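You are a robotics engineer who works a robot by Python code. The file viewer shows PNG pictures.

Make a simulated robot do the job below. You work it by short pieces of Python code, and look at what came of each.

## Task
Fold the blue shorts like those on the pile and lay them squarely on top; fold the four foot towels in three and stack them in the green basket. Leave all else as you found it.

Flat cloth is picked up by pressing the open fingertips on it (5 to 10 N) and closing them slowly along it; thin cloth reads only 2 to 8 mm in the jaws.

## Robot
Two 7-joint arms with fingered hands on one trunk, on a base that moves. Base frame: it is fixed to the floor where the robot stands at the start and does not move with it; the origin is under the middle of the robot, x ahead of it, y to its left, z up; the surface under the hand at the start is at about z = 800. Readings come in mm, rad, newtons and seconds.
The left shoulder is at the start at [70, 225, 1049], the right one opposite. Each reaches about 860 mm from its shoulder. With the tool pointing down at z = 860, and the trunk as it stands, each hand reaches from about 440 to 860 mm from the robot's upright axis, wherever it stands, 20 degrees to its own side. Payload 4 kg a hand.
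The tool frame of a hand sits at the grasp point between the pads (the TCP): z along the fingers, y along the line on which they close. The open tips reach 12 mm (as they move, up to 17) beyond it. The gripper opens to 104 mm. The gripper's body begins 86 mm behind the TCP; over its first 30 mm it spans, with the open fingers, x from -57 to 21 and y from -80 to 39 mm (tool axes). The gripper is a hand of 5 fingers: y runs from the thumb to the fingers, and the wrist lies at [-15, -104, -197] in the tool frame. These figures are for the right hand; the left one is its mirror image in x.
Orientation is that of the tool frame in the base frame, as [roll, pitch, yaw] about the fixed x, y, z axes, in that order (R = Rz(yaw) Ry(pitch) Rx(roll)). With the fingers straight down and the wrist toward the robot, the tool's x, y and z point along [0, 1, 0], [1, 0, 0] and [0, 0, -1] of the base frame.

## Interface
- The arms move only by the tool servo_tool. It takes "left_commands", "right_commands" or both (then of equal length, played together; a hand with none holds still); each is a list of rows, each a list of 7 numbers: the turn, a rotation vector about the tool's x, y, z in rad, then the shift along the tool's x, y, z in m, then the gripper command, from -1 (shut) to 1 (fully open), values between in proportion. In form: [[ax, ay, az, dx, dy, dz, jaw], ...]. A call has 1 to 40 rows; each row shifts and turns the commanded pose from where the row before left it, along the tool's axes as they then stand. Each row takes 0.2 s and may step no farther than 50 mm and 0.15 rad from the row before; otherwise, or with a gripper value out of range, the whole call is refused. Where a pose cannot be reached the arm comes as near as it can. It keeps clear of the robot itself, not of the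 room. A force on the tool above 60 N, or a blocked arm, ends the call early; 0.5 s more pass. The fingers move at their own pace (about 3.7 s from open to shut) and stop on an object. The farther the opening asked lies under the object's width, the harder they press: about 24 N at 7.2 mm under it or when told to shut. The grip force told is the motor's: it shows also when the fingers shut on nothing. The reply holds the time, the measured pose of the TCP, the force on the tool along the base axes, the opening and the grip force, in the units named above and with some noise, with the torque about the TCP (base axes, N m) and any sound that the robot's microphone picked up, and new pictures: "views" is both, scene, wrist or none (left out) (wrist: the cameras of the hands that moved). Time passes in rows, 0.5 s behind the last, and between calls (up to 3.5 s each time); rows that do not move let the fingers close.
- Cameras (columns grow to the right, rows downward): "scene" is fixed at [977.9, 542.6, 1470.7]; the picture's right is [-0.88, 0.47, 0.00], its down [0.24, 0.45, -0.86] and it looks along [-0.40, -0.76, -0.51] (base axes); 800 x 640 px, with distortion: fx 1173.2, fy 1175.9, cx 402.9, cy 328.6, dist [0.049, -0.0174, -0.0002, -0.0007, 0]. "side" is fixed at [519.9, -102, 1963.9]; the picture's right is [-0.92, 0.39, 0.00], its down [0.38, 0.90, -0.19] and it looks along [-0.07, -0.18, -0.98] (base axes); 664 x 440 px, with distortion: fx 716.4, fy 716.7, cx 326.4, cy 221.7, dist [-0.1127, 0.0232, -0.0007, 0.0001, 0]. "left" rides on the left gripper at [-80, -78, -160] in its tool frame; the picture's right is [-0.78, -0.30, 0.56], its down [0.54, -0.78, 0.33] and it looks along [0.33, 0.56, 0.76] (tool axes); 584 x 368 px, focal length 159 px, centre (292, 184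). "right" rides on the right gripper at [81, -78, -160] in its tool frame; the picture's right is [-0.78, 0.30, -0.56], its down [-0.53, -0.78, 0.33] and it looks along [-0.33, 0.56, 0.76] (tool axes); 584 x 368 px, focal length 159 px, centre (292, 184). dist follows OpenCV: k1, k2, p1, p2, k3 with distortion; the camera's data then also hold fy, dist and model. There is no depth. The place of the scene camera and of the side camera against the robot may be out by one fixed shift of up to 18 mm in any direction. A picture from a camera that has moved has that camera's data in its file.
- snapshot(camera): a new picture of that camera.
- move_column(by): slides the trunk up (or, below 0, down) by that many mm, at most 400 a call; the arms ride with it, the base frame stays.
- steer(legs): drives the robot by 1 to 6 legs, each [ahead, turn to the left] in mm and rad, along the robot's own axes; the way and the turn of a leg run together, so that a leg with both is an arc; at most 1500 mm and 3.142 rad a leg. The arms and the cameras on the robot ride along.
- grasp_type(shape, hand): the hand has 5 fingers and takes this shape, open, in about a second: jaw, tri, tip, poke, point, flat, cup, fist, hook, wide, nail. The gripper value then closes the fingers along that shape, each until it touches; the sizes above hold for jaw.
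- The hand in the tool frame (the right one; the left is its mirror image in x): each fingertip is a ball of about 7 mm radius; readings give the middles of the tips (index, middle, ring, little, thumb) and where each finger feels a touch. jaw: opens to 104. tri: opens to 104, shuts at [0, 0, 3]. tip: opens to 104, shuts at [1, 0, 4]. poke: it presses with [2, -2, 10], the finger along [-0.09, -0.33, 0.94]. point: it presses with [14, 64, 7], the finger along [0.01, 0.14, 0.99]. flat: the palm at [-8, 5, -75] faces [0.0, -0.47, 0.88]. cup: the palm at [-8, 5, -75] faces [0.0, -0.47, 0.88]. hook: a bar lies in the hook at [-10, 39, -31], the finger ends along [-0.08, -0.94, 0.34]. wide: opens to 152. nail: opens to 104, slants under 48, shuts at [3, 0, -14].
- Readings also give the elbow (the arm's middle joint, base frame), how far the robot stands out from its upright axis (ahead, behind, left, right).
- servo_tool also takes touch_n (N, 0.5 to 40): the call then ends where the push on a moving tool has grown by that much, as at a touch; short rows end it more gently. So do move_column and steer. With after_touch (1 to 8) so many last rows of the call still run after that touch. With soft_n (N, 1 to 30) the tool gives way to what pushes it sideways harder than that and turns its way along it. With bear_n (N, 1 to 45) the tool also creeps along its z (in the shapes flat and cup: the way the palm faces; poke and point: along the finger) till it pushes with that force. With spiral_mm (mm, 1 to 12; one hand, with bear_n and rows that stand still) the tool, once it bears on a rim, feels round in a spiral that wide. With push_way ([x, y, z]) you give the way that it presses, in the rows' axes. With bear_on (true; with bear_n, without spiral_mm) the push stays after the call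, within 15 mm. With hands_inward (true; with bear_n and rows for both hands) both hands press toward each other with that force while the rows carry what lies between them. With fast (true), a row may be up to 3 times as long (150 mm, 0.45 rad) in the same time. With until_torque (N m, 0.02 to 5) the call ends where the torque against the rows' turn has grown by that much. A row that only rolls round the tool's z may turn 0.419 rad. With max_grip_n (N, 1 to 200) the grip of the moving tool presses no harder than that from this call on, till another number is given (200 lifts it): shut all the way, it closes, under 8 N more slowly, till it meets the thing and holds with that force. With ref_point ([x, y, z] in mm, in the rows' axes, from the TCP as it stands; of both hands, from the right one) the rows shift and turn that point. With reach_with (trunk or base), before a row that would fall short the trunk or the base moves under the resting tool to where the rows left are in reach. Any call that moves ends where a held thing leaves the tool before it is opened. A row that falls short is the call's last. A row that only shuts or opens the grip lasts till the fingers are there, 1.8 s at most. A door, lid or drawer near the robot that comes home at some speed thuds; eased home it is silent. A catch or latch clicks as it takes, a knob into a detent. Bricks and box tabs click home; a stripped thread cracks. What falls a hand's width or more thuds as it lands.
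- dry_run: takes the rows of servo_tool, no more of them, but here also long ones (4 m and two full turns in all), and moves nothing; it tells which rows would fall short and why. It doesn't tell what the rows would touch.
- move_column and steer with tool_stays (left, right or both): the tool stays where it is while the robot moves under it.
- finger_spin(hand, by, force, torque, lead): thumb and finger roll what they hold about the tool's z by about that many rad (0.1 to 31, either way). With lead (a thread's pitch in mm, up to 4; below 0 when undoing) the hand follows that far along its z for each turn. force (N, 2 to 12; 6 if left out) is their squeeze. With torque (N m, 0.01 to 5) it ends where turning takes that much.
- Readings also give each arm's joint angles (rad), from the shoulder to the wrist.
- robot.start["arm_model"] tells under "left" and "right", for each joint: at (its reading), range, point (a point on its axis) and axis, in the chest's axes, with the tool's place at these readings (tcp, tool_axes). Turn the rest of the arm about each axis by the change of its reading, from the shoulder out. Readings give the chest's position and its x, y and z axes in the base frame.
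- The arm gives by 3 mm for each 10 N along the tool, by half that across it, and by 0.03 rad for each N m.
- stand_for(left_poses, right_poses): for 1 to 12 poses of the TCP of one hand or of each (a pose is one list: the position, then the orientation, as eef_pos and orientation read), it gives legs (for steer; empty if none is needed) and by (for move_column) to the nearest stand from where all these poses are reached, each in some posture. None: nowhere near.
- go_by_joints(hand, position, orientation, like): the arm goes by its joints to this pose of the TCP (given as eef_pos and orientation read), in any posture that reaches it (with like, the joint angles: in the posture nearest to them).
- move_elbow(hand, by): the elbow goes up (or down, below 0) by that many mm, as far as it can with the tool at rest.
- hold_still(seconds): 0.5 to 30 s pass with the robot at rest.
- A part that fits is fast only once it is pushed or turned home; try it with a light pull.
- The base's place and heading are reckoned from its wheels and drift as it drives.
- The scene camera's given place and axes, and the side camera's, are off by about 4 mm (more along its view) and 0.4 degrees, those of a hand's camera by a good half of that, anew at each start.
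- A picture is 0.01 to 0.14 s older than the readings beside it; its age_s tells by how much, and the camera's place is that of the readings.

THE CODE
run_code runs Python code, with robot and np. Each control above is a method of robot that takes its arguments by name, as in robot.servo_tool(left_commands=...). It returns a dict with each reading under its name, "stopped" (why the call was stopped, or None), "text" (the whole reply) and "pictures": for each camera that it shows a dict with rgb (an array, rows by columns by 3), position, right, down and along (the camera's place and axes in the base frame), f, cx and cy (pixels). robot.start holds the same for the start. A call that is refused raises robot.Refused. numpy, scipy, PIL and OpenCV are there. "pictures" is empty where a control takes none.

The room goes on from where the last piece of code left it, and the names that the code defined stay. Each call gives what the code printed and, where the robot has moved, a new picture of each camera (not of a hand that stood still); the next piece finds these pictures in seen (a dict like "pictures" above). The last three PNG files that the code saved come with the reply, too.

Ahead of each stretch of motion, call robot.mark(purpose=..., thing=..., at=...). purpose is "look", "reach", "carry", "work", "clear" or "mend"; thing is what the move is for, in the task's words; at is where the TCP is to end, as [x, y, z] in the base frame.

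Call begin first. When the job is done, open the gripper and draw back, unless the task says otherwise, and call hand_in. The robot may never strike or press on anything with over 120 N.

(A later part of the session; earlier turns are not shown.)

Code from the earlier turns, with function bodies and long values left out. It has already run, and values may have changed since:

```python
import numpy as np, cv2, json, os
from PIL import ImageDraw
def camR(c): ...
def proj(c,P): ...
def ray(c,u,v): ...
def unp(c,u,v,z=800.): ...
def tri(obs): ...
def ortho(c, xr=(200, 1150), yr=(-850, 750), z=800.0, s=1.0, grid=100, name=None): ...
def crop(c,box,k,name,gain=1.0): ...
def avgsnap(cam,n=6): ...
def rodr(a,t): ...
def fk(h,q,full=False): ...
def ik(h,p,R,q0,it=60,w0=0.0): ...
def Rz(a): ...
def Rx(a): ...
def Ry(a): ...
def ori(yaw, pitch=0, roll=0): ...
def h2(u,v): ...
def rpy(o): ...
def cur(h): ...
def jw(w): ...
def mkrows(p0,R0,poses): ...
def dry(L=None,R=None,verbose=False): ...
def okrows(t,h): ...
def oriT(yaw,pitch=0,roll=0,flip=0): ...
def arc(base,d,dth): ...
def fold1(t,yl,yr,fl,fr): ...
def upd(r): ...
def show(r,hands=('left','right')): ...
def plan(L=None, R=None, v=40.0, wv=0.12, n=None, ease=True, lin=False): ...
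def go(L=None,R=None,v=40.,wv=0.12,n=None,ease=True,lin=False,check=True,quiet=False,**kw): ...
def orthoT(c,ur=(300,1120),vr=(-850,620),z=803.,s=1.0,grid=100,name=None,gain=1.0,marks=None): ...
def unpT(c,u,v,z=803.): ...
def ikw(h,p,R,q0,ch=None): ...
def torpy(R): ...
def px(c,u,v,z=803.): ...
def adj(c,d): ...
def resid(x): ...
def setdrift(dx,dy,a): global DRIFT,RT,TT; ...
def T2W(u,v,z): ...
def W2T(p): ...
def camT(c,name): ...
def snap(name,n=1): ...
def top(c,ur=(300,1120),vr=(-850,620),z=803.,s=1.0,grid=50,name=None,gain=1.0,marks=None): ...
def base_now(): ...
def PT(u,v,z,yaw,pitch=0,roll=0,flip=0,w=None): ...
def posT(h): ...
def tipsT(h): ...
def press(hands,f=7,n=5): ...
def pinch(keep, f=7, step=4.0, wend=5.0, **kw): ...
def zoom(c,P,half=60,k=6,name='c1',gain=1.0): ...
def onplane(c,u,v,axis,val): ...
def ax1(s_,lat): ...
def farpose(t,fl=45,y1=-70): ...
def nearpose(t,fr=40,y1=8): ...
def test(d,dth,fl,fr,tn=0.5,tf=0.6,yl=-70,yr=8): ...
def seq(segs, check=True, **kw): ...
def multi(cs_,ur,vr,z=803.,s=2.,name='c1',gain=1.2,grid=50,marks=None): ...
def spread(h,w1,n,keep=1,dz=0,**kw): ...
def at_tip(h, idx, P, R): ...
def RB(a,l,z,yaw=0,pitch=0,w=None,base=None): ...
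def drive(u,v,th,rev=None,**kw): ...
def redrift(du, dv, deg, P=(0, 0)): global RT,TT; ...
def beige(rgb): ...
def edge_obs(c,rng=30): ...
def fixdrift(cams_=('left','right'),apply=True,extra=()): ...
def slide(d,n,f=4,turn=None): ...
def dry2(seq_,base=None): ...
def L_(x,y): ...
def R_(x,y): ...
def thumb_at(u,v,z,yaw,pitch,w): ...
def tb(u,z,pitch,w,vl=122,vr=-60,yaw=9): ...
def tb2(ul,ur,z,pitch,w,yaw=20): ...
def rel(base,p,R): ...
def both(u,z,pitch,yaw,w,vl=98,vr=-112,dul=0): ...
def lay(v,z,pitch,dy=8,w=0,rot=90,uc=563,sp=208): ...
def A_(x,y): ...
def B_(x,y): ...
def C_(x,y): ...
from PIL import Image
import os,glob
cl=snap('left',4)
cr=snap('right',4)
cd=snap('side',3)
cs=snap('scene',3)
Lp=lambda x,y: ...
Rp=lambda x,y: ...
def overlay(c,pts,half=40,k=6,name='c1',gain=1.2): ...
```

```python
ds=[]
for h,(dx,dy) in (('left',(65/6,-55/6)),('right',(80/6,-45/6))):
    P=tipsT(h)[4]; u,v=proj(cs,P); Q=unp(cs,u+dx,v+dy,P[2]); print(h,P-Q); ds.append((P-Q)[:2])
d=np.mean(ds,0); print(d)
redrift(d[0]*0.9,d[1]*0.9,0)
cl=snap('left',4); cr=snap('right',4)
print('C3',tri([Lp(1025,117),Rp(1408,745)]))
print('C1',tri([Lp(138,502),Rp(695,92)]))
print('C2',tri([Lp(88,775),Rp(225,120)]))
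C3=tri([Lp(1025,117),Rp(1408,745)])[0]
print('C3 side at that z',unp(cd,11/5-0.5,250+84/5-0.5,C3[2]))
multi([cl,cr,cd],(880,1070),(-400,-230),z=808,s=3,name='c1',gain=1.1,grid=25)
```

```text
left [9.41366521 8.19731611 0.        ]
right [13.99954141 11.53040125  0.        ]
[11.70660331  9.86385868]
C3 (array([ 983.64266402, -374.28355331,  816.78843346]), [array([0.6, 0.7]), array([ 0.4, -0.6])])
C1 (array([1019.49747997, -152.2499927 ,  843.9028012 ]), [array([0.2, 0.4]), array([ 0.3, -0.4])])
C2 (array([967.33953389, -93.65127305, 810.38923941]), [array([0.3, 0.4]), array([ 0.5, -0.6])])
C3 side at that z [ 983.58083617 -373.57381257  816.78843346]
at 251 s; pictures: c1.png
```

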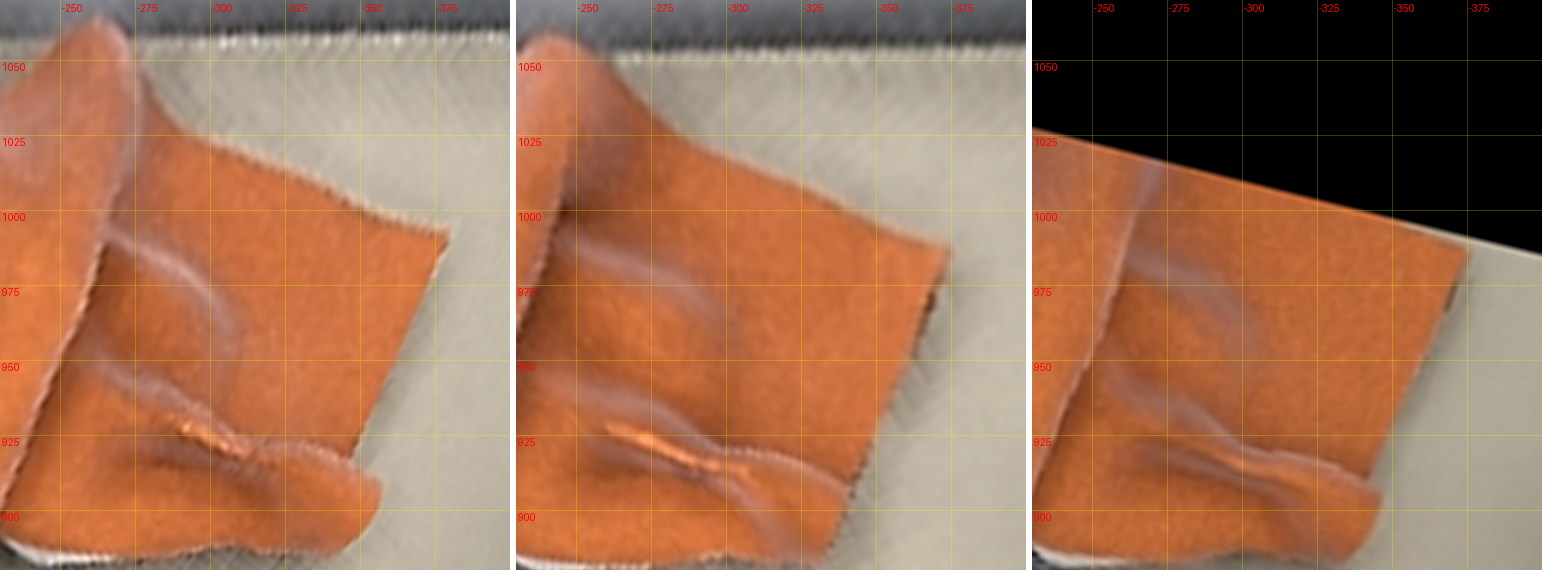

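```python
C2=np.array([969.,-91.])
e=np.array([0.64,-0.77]); nrm=np.array([0.77,0.64]); w=42
c=C2+e*20-nrm*(2+(w+14)/2); print(c, 'thumb',c-nrm*(w+14)/2)
print(dry([PT(*c,870,40,1.5,w=w),PT(*c,815,40,1.5,w=w),RB(640,130,1000,20,5,0),RB(600,120,1220,0,12,0)]))
robot.mark(purpose='reach',thing='orange foot towel',at=T2W(*c,815).round().tolist())
go(L=[PT(c[0]-15,c[1]+5,930,30,2,w=52),PT(*c,865,40,1.5,w=w)])
cl=snap('left',4); cr=snap('right',4); cd=snap('side',3)
tp=tipsT('left'); print(tp)
multi([cl,cr],(890,1050),(-200,-50),z=805,s=4,name='c1',gain=1.1,grid=25,marks=[t[:2] for t in tp])
crop(cl,(230,130,430,300),6,'c2',1.15)
```

```text
[ 958.7 -125.6] thumb [ 937.14 -143.52]
every row is in reach
rows 9, wall 4s; err {'left': [9.1, -8.7, -0.7]}
t=253.3 stopped=None
 left: T[958.1, -126.4, 864.3] F=[-1.6, -0.6, 1.4] w=39.6 g=0.0 elbowT=[616.0, -3.0, 1027.0]
  left joints allow a turn about the tool's z of: [1.92, -0.524]
[[ 983.  -113.7  860.6]
 [ 972.1  -99.4  860.7]
 [ 962.5  -86.5  865. ]
 [ 953.7  -72.7  877.2]
 [ 937.8 -144.8  860.3]]
at 253 s; pictures: scene, left, side, c1.png, c2.png
```

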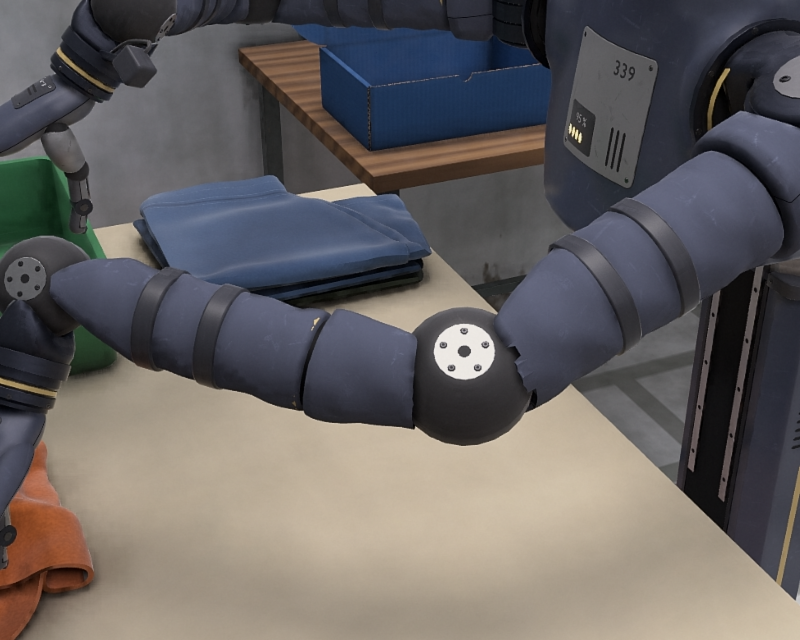

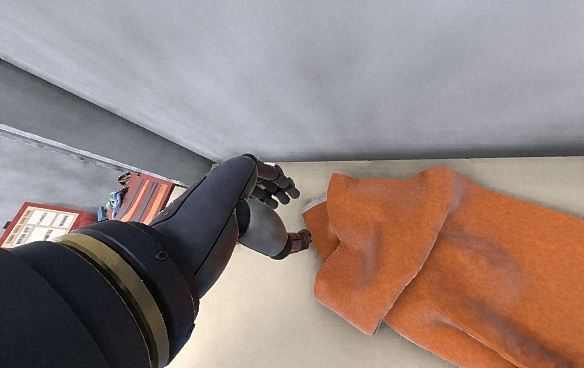

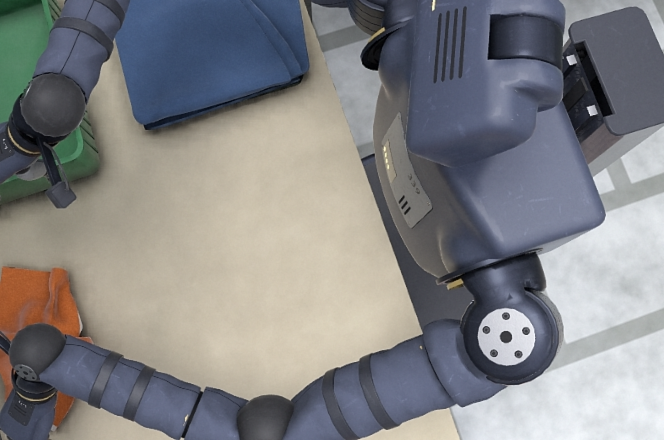

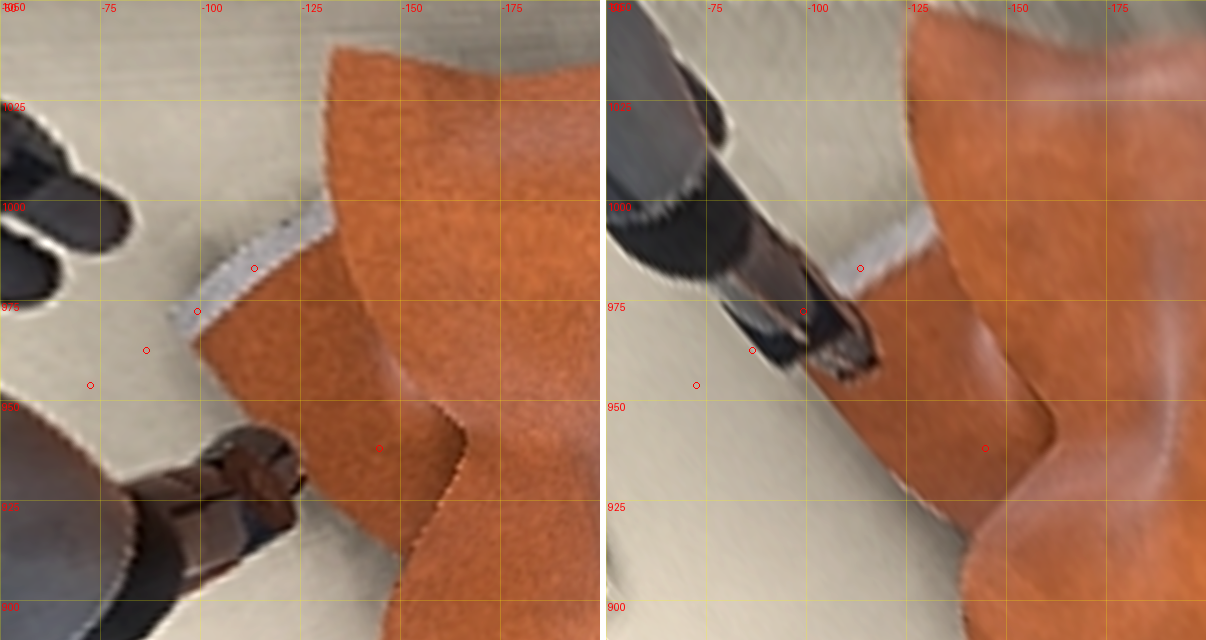

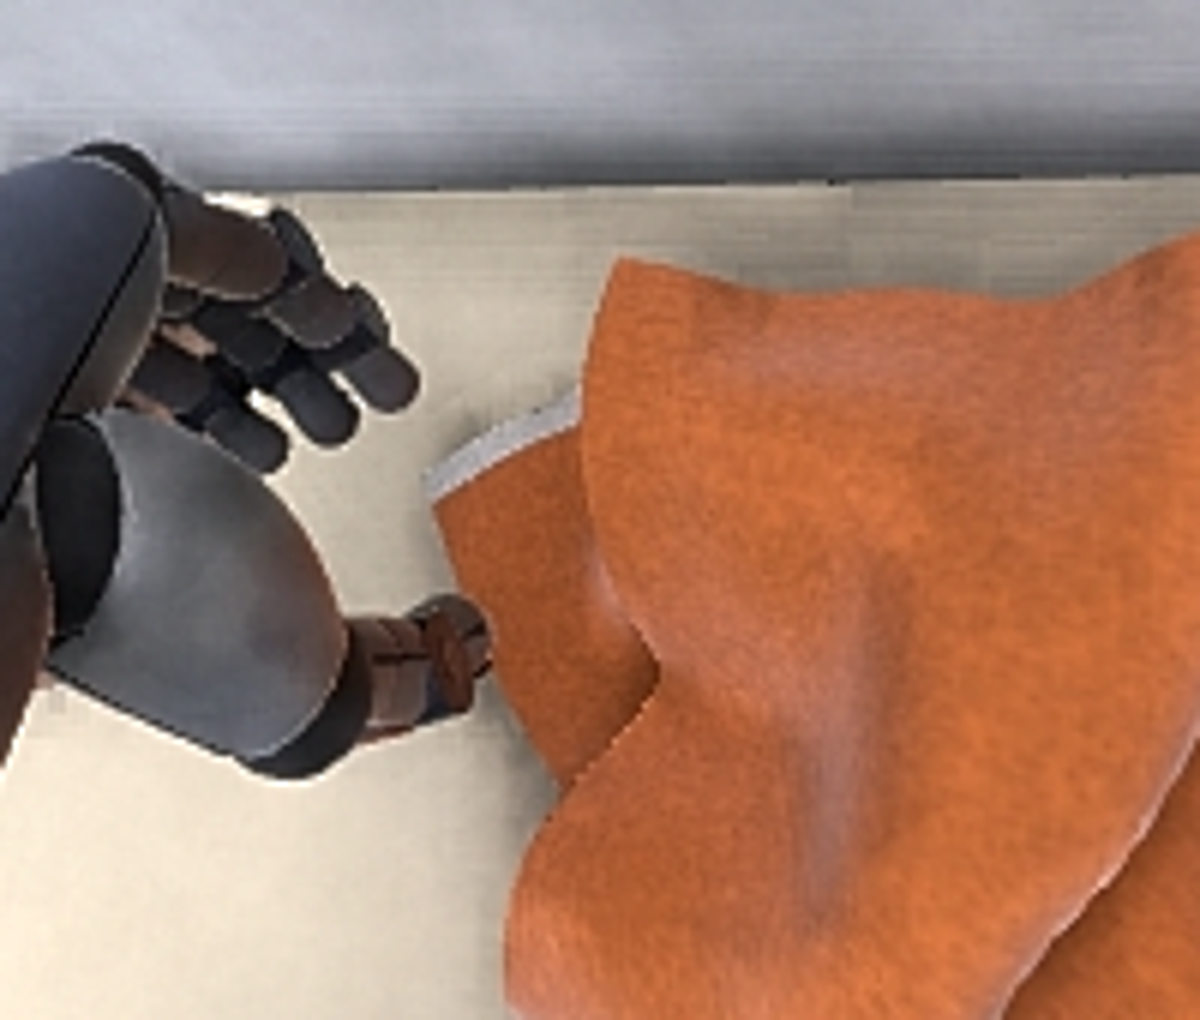

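```python
c=np.array([960.5,-127.])
go(L=[PT(*c,820,40,1.5,w=w)],v=15)
press(['left'],6,5)
cl=snap('left',3); crop(cl,(230,130,430,300),5,'c2',1.15); print(tipsT('left'))
```

```text
rows 5, wall 3s; err {'left': [10.3, -6.8, 0.6]}
t=254.7 stopped=None
 left: T[961.2, -125.9, 820.6] F=[-2.4, -0.7, 1.5] w=41.2 g=0.0 elbowT=[610.0, -11.0, 1010.0]
  left joints allow a turn about the tool's z of: [1.92, -0.524]
t=256.0 stopped=None
 left: T[961.7, -126.1, 816.1] F=[-1.9, -0.4, 5.2] w=41.2 g=0.2 elbowT=[609.0, -13.0, 1009.0]
  left_mean force: [-2.05, -0.58, 2.21]
  right_mean force: [-0.34, 0.6, -0.16]
  left joints allow a turn about the tool's z of: [1.92, -0.349]
[[ 987.7 -112.8  812.8]
 [ 975.8  -99.   812.8]
 [ 966.1  -86.1  817. ]
 [ 957.1  -72.4  829.1]
 [ 939.  -143.4  812.3]]
at 256 s; pictures: scene, left, side, c2.png
```

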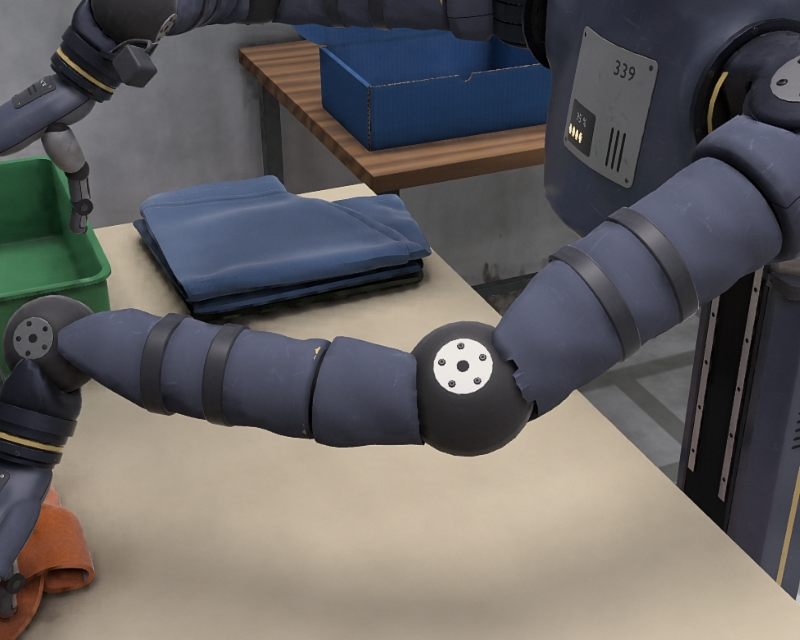

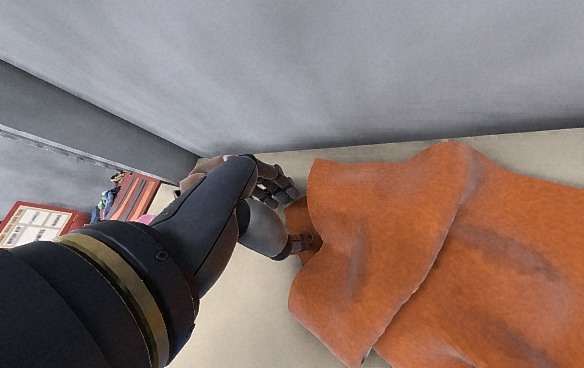

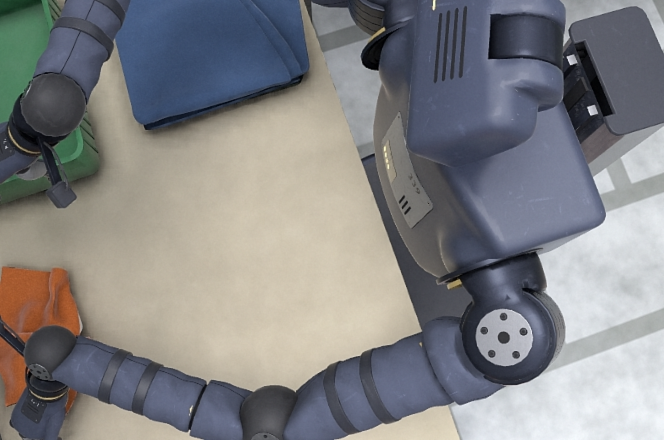

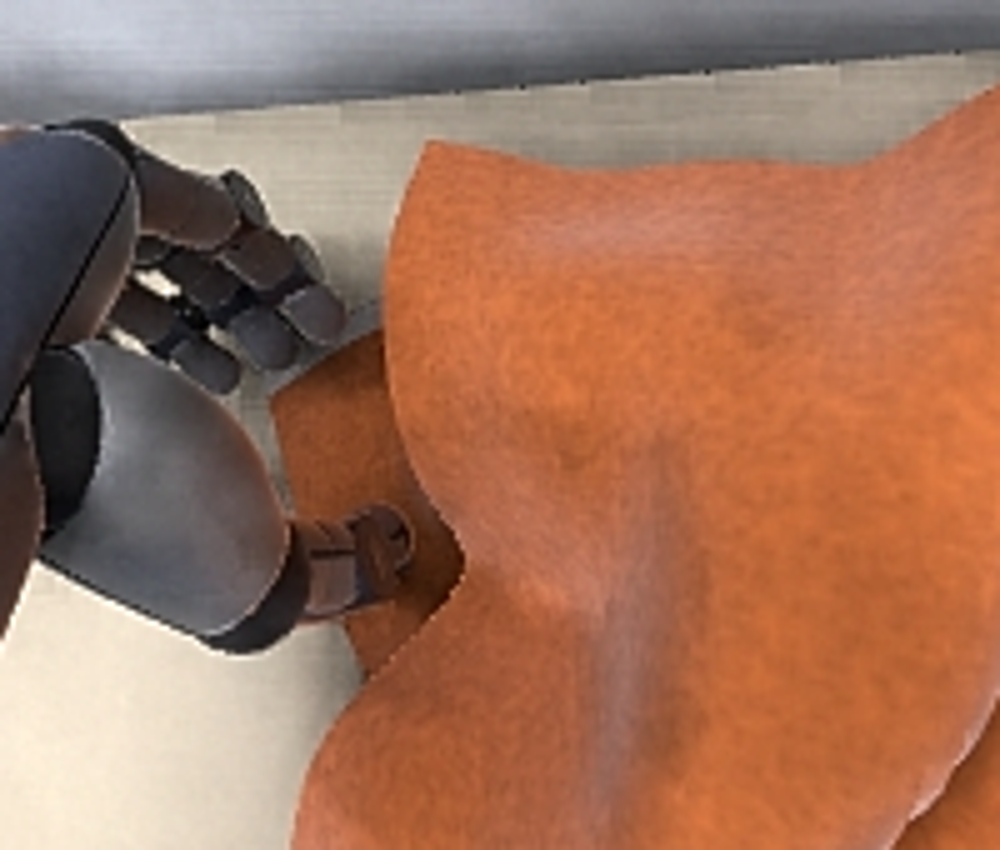

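```python
pinch({'left':-1},f=8)
cl=snap('left',3); crop(cl,(230,130,430,300),5,'c2',1.15); print(tipsT('left'))
cr=snap('right',3); zoom(cr,posT('left'),50,8,'c1',1.15)
```

```text
t=258.9 stopped=None
 left: T[947.4, -137.2, 812.9] F=[0.7, -1.0, 7.0] w=5.2 g=24.3 elbowT=[605.0, -10.0, 1000.0]
  left_mean force: [1.19, -0.32, 7.17]
  right_mean force: [-0.34, 0.64, -0.17]
  left joints allow a turn about the tool's z of: [1.92, -0.524]
[[ 958.1 -137.6  810.2]
 [ 945.3 -125.2  812.1]
 [ 934.3 -112.8  813.4]
 [ 924.5  -99.7  825.2]
 [ 950.7 -133.2  816.3]]
at 259 s; pictures: scene, left, side, c2.png, c1.png
```

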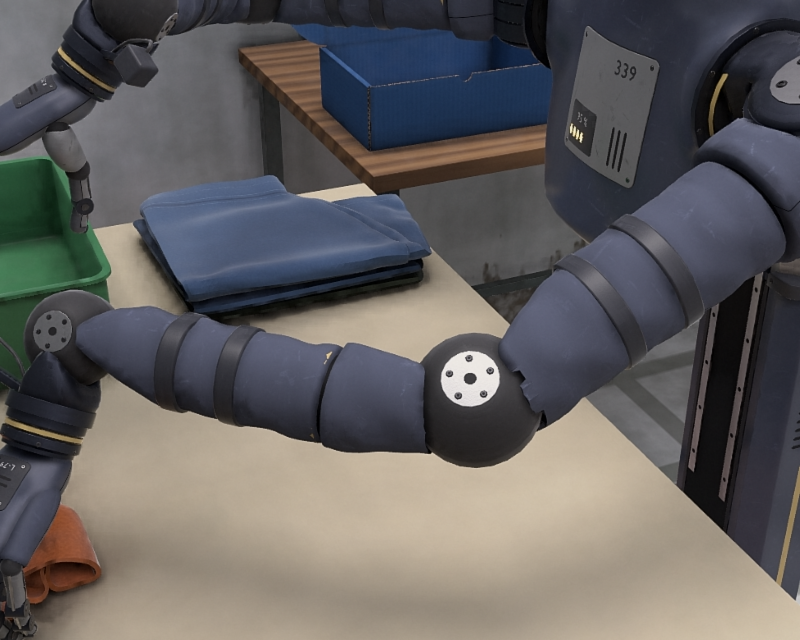

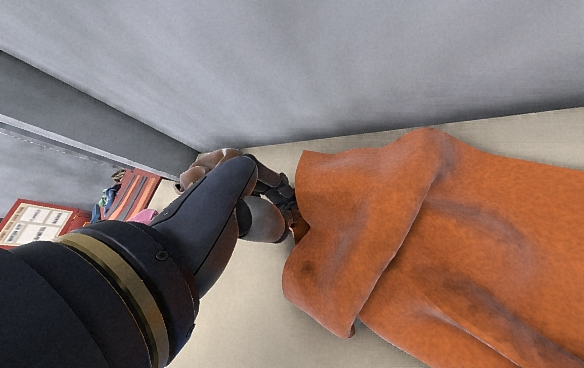

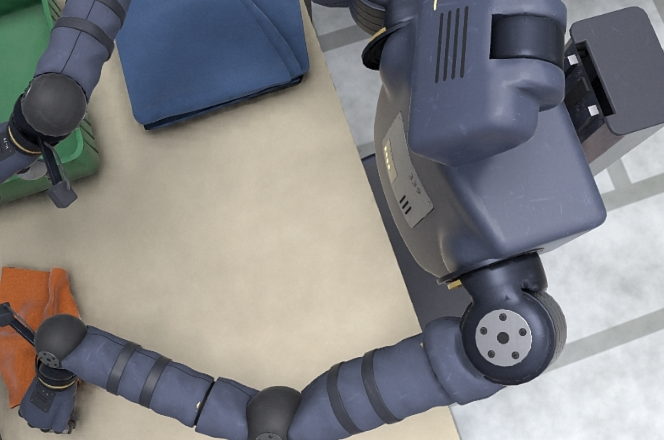

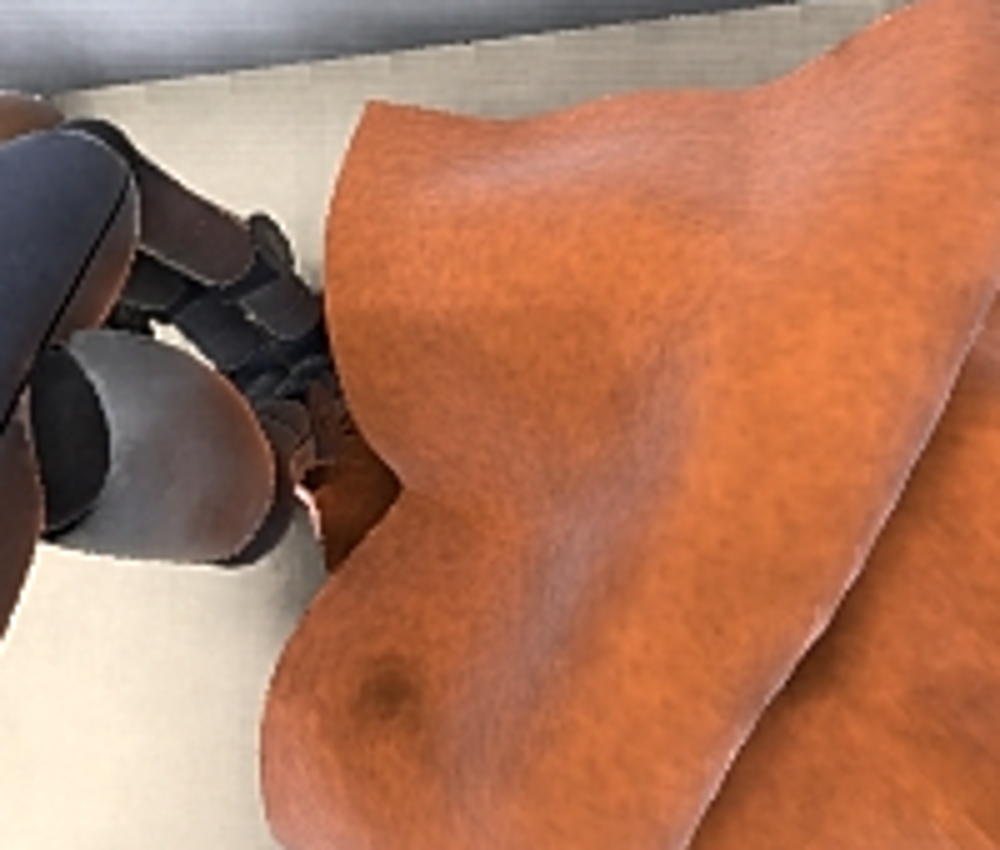

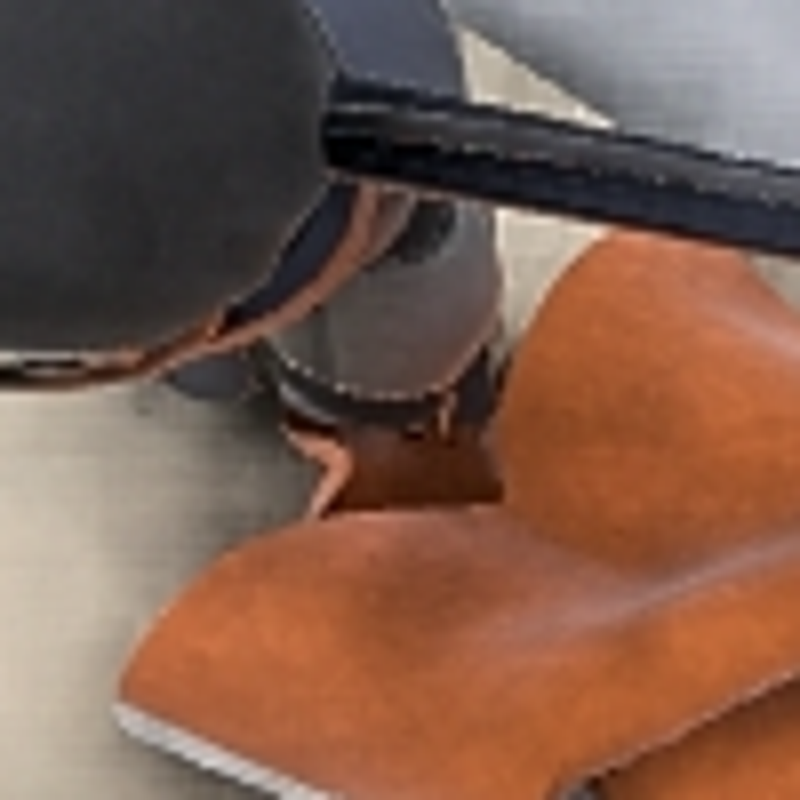

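```python
robot.mark(purpose='carry',thing='orange foot towel',at=RB(600,120,1220)[0].round().tolist())
go(L=[PT(940,-130,875,36,2)],v=20)
cl=snap('left',3); crop(cl,(230,130,430,300),5,'c2',1.15); print(tipsT('left'))
cr=snap('right',3); zoom(cr,posT('left'),50,8,'c1',1.15)
```

```text
rows 6, wall 7s; err {'left': [12.2, -10.8, -22.7]}
t=260.1 stopped=stopped in row 4 (left hand): the held thing left the tool; the commanded pose is now the measured one
 left: T[942.6, -132.9, 852.3] F=[-2.3, -0.2, -0.8] w=0.0 g=7.9 elbowT=[607.0, 8.0, 1008.0]
  left joints allow a turn about the tool's z of: [2.094, -0.698]
  stopped in row 4 (left hand): the held thing left the tool; the commanded pose is now the measured one
[[ 954.1 -132.8  847.3]
 [ 938.7 -121.4  848.7]
 [ 925.6 -111.4  852. ]
 [ 917.5  -97.7  864.2]
 [ 942.5 -133.   850.8]]
at 260 s; pictures: scene, left, side, c2.png, c1.png
```

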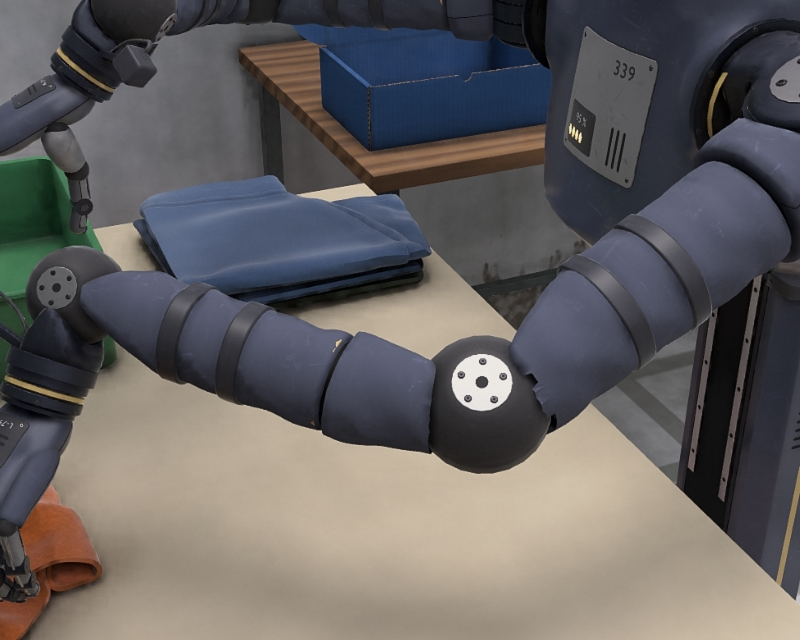

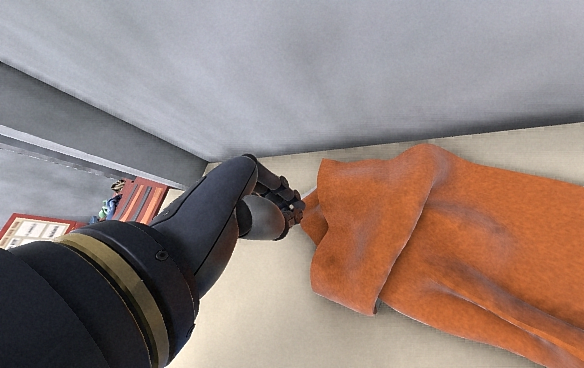

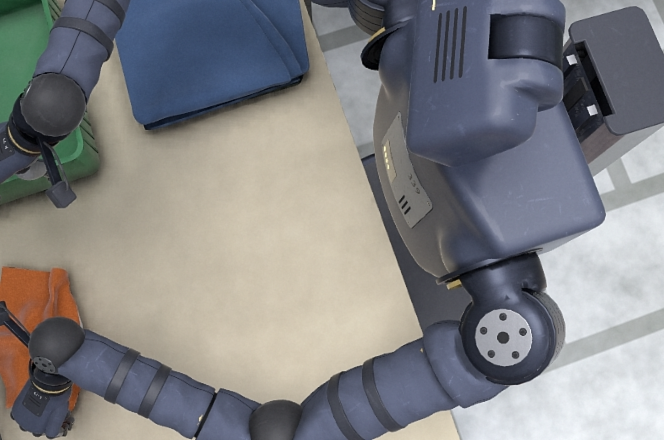

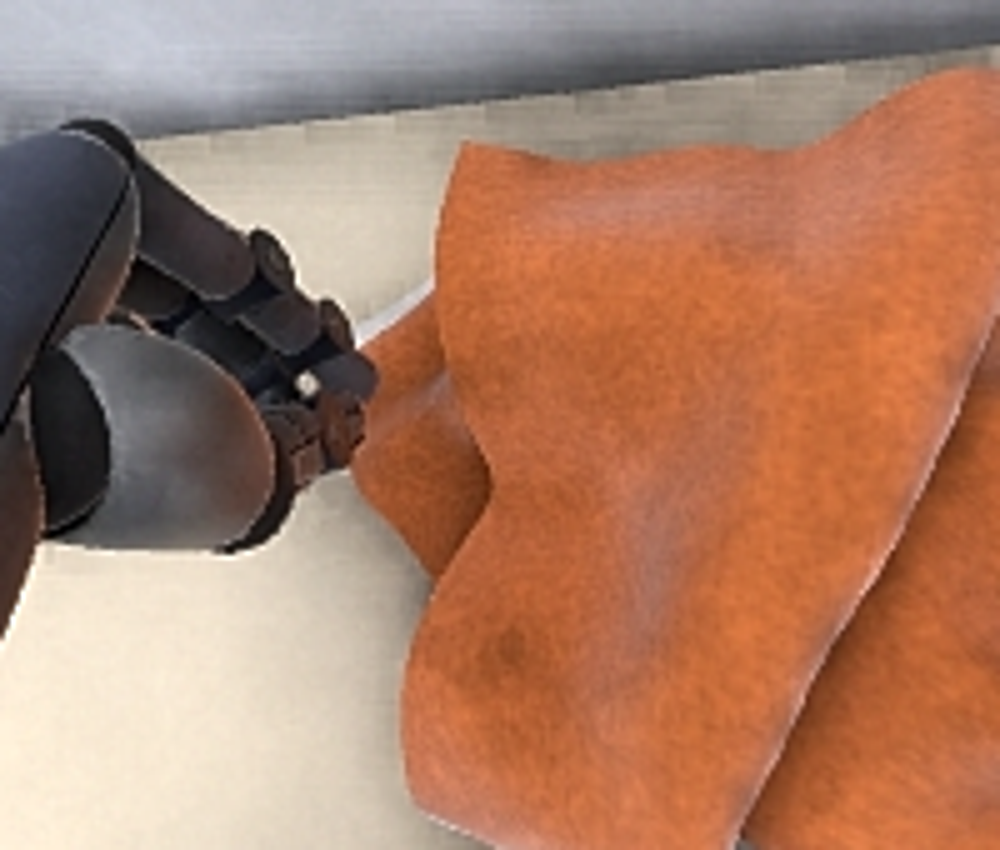

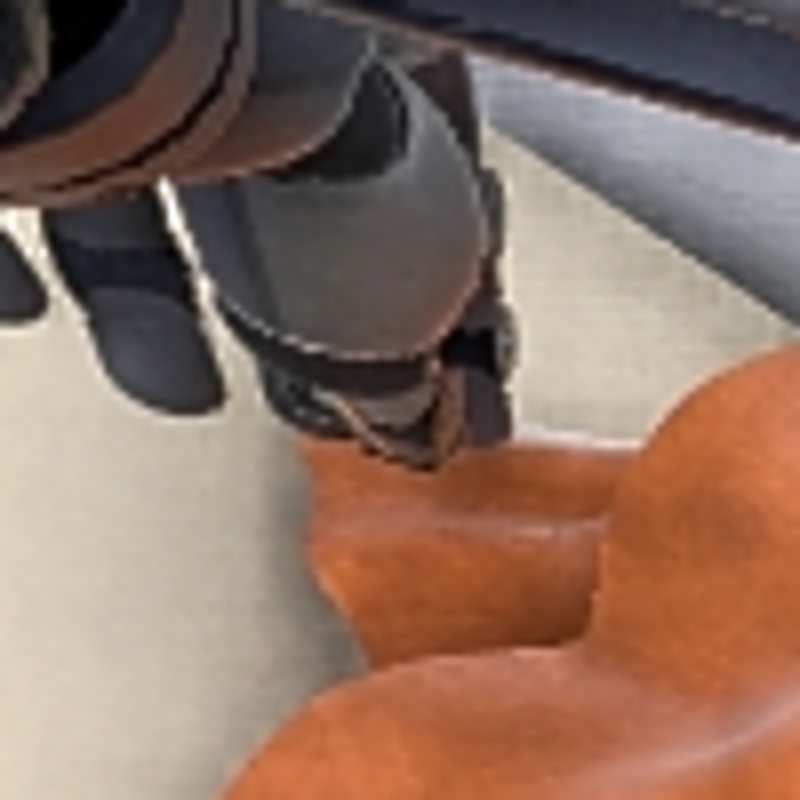

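```python
cl=snap('left',5); cr=snap('right',5)
def gcrop(c,box,k,name,gain=1.1,step=10):
    im=crop(c,box,k,name,gain); d=ImageDraw.Draw(im,'RGBA')
    for x in range(int(np.ceil(box[0]/step))*step,box[2],step):
        X=(x-box[0]+.5)*k; d.line([(X,0),(X,im.height)],fill=(0,255,255,50)); d.text((X+2,2),str(x),fill=(255,0,0,255))
    for y in range(int(np.ceil(box[1]/step))*step,box[3],step):
        Y=(y-box[1]+.5)*k; d.line([(0,Y),(im.width,Y)],fill=(0,255,255,50)); d.text((2,Y+2),str(y),fill=(255,0,0,255))
    im.save(f'/tmp/{name}.png'); return im
gcrop(cl,(285,135,405,300),7,'c1'); gcrop(cr,(80,80,200,170),9,'c2')
def curve3(ca,pa,cb,pb):
    # points pa in camera a against polyline pb in camera b
    pb=np.array(pb,float); s=np.r_[0,np.cumsum(np.linalg.norm(np.diff(pb,axis=0),axis=1))]; t=np.linspace(0,s[-1],200)
    Q=np.c_[np.interp(t,s,pb[:,0]),np.interp(t,s,pb[:,1])]; out=[]
    for a in pa:
        best=min(((np.abs(np.array(e)).sum(),P,i) for i,q in enumerate(Q) for P,e in [tri([(ca,*a),(cb,*q)])]),key=lambda x:x[0])
        out.append(np.r_[best[1],best[0],best[2]])
    return np.round(out,1)
```

```text
at 260 s; pictures: c1.png, c2.png
```

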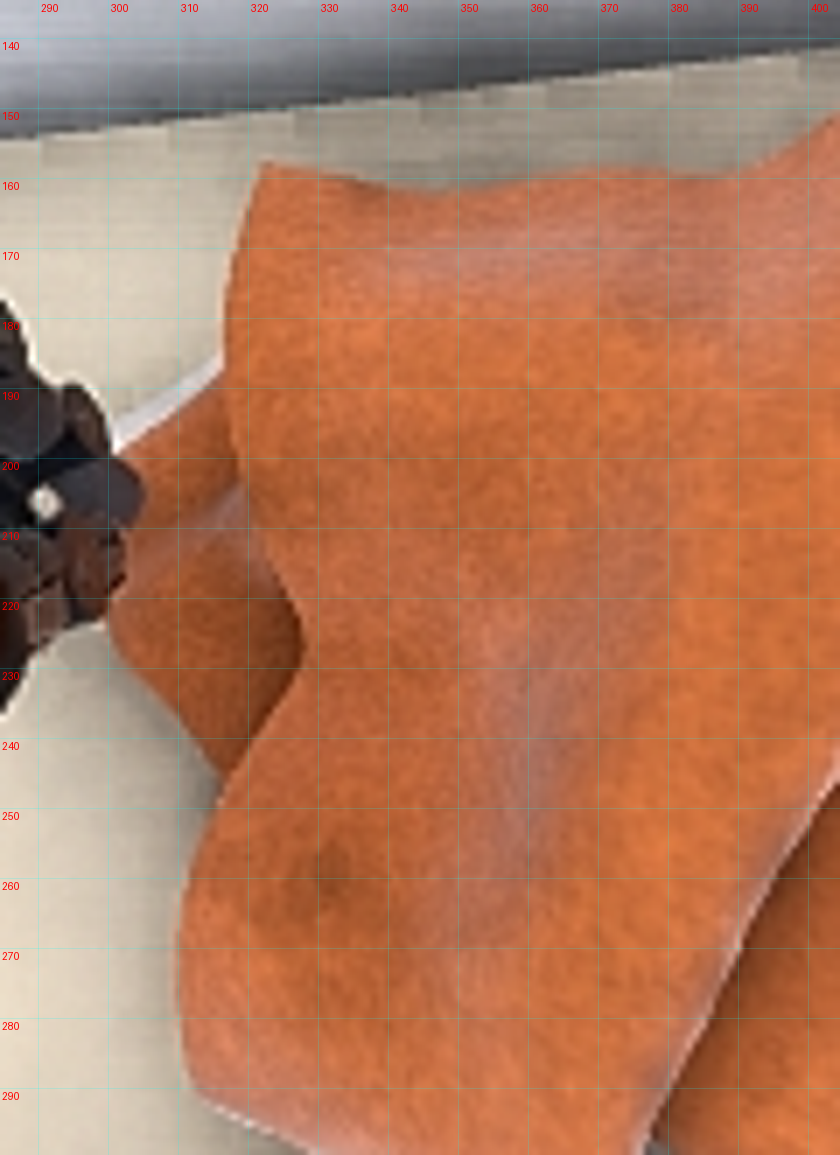

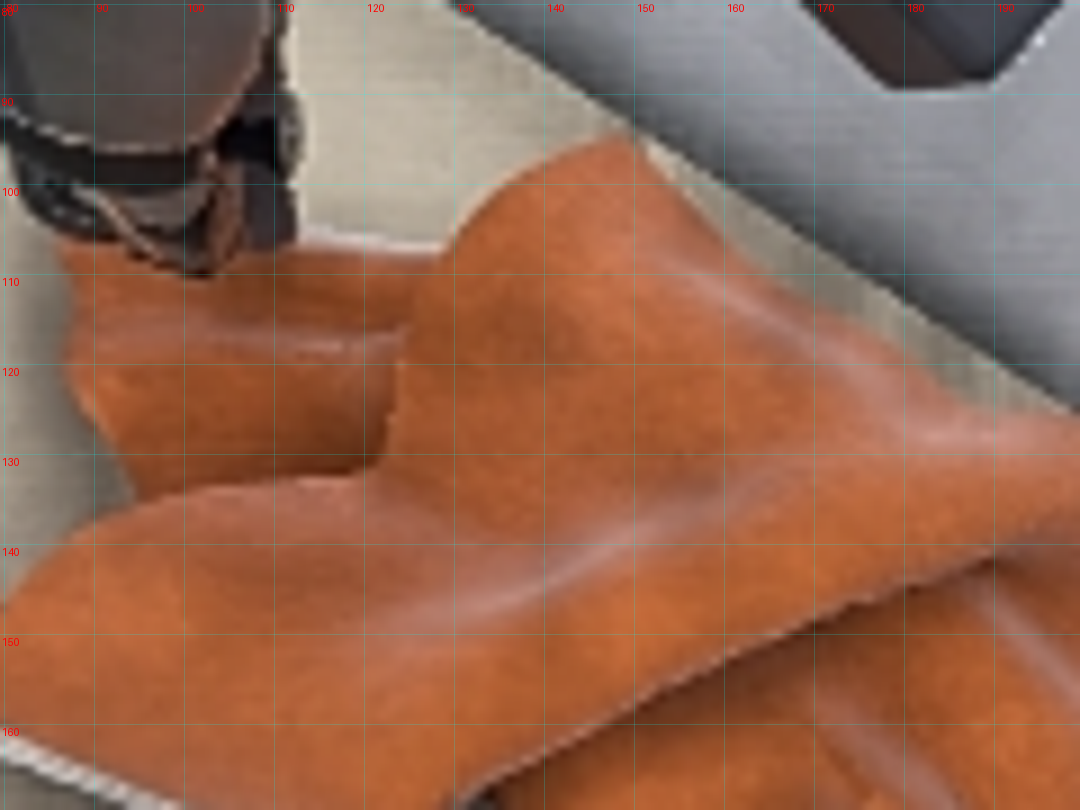

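```python
pa=[(322,157.5),(319,166),(317,175),(316.3,185),(317.5,196),(320,205),(324,214),(328,226)]
pb=[(149.5,94),(145,94.6),(139,97),(134,101),(129,107),(125,114),(123.4,122),(122,130),(118,132.5)]
print(curve3(cl,pa,cr,pb))
print(curve3(cl,[(335,160),(347,162),(370,158.5),(387,159)],cr,[(149.5,94),(155,101),(161,108),(170,113),(179,118),(188,125),(198,126)]))
print('wall',unp(cl,330,149.5,800),unp(cr,150,93.5,800))
```

```text
[[1028.2 -141.9  833.3    0.5    0. ]
 [1002.6 -155.4  857.8    0.    13. ]
 [ 982.6 -167.2  877.2    0.    23. ]
 [ 962.4 -184.7  903.9    0.    21. ]
 [ 947.2 -201.4  927.9    0.    10. ]
 [ 965.3 -142.8  810.8    0.   137. ]
 [ 955.2 -146.7  800.9    0.   166. ]
 [ 938.8 -161.7  816.5    1.9  182. ]]
[[1035.4 -151.6  811.1    0.    44. ]
 [1027.9 -172.3  817.2    0.2   77. ]
 [1034.1 -199.6  812.6    0.   134. ]
 [1031.8 -218.8  813.4    0.3  167. ]]
wall [1061.55704525 -133.8207683   800.        ] [1057.62175092 -119.60761219  800.        ]
at 260 s; pictures: none, as the robot has not moved
```

```python
cl0=cl
hov=PT(975,-105,868,-62,40,w=42)
fin=thumb_at(1000,-165,818,-62,40,42); print(W2T(fin[0]))
print(dry([PT(950,-110,885,-10,18,w=25),hov,fin]))
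robot.mark(purpose='mend',thing='orange foot towel',at=fin[0].round().tolist())
go(L=[PT(950,-112,885,-10,18,w=25),hov])
cl=snap('left',5); cr=snap('right',5); cd=snap('side',3)
gcrop(cl,(260,130,420,290),7,'c1'); print(tipsT('left'))
```

```text
[1009.31538403 -182.51968929  837.91316418]
left hand would fall short: row 3 (row 3: the arm is stretched; short by 37.0 mm and 0.0 rad; the last pose is in reach with the trunk moved by -50.0 mm; with reach_with the robot looks for a place from which the rows are in reach)
rows 18, wall 6s; err {'left': [9.6, -8.0, 0.6]}
t=264.3 stopped=None
 left: T[975.0, -105.1, 868.6] F=[-0.4, -2.4, 2.9] w=41.6 g=0.0 elbowT=[583.0, 81.0, 999.0]
  left joints allow a turn about the tool's z of: [0.175, -0.698]
[[ 980.9 -129.4  884. ]
 [ 995.6 -121.1  884.3]
 [1010.4 -110.9  886.1]
 [1019.4  -99.3  897.3]
 [ 966.   -88.3  848.2]]
at 264 s; pictures: scene, left, side, c1.png
```

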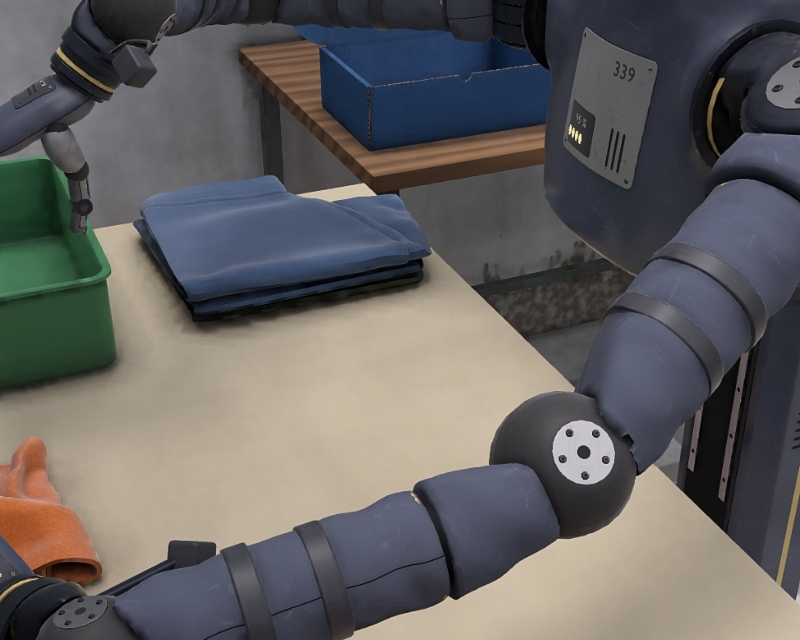

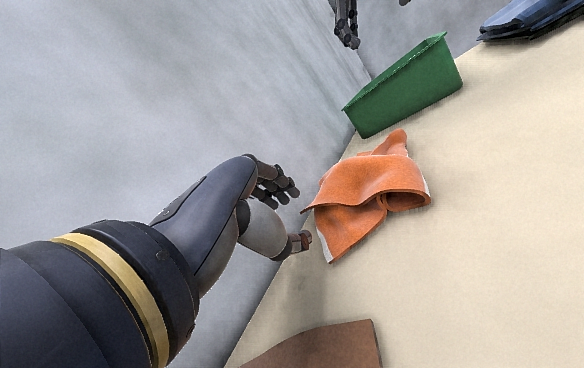

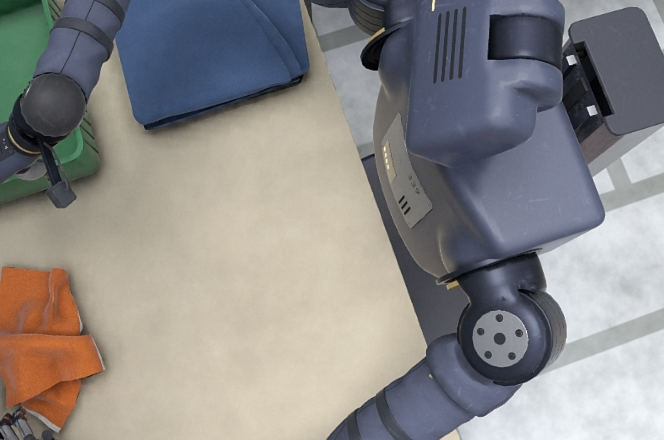

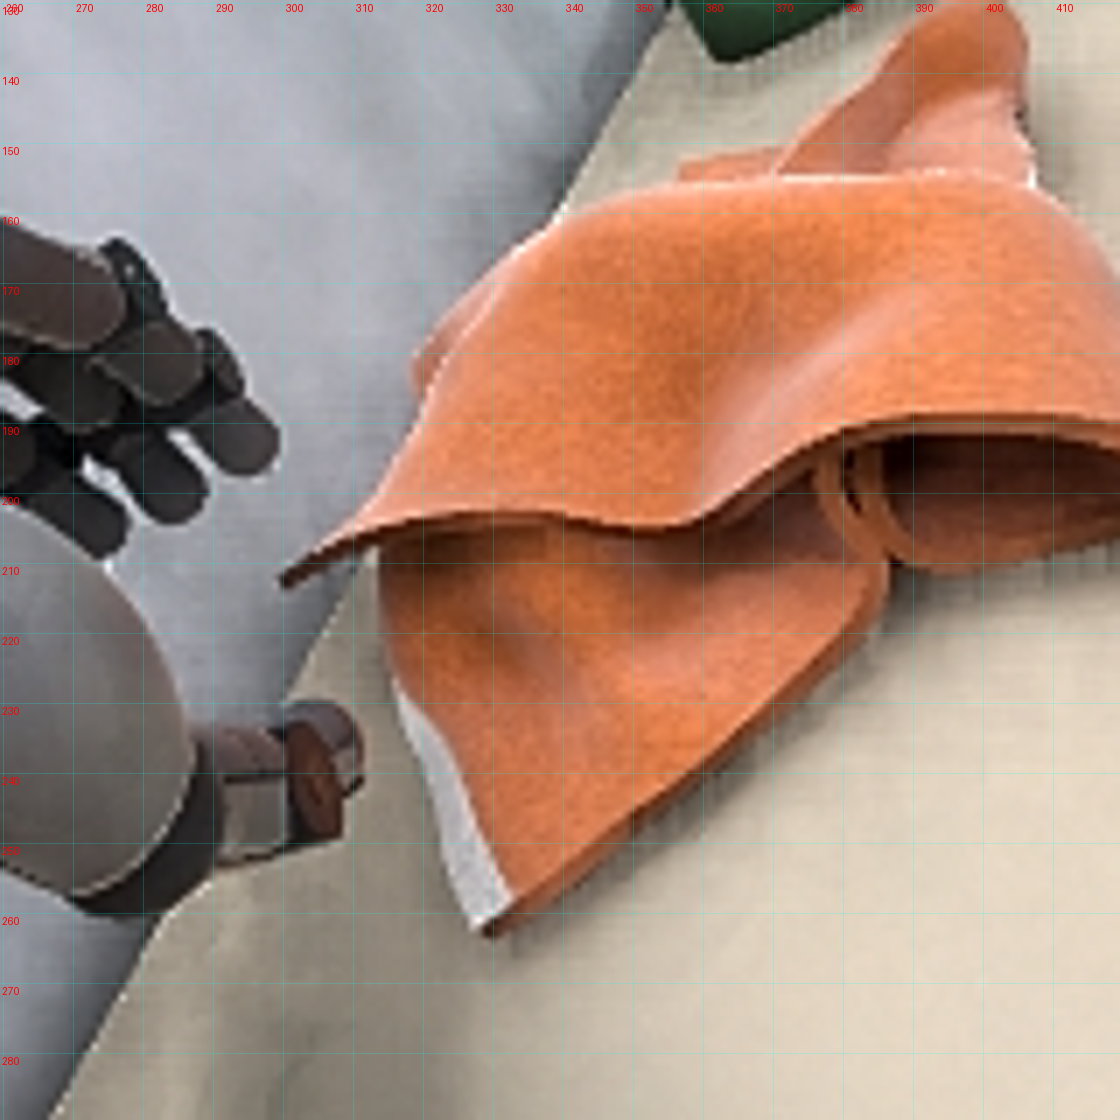

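```python
print(tri([(cl0,322,157.5),(cl,298.2,211.5)]))
pb=[(298.2,211.5),(305,207),(313,204),(322,202.5),(332,202.3),(342,203.5),(350,204.3),(357,202.5),(365,197),(375,191),(385,189),(400,188.5)]
print(curve3(cl0,pa,cl,pb))
print(tri([(cl0,316,185),(cl,314,225)]))
print('C2',unp(cl,326,262,804))
for dz in (0,-30,-50):
  print(dz,dry2([(thumb_at(1005,-163,822,-62,40,42),(*cur('right'),70))],base=(*base_now(),dz))[:200])
for yaw in (-30,-45): print(yaw,dry([thumb_at(1008,-163,822,yaw,40,42)]))
print(base_now())
```

```text
(array([1023.00914375, -147.47025378,  841.88871901]), [array([0.1, 0.1]), array([-0.1, -0. ])])
[[1023.  -147.5  841.9    0.3    0. ]
 [1009.1 -147.6  845.     0.    10. ]
 [ 995.6 -148.7  846.5    0.3   22. ]
 [ 982.7 -150.3  845.7    0.3   35. ]
 [ 969.8 -153.1  841.8    0.    52. ]
 [ 960.3 -156.2  836.5    0.2   67. ]
 [ 951.3 -159.9  828.2    0.2   85. ]
 [ 938.8 -164.7  820.8    0.   107. ]]
(array([ 993.28192524, -133.53495022,  820.89561339]), [array([-0.8, -1.4]), array([ 1.6, -0.1])])
C2 [965.53074434 -87.17625525 804.        ]
0 left hand would fall short: row 1 (row 1: the arm is stretched; short by 42.0 mm and 0.0 rad; the last pose is in reach with the trunk moved by -100.0 mm; with reach_with
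-30 left hand would fall short: row 1 (row 1: the arm is stretched; short by 25.0 mm and 0.0 rad; the last pose is in reach with the trunk moved by -50.0 mm; with reach_with 
-50 left hand would fall short: row 1 (row 1: the arm is stretched; short by 11.0 mm and 0.0 rad; the last pose is in reach with the trunk moved by -50.0 mm; with reach_with 
-30 every row is in reach
-45 every row is in reach
(np.float64(237.7), np.float64(-254.9), np.float64(-0.5))
at 264 s; pictures: scene, side
```

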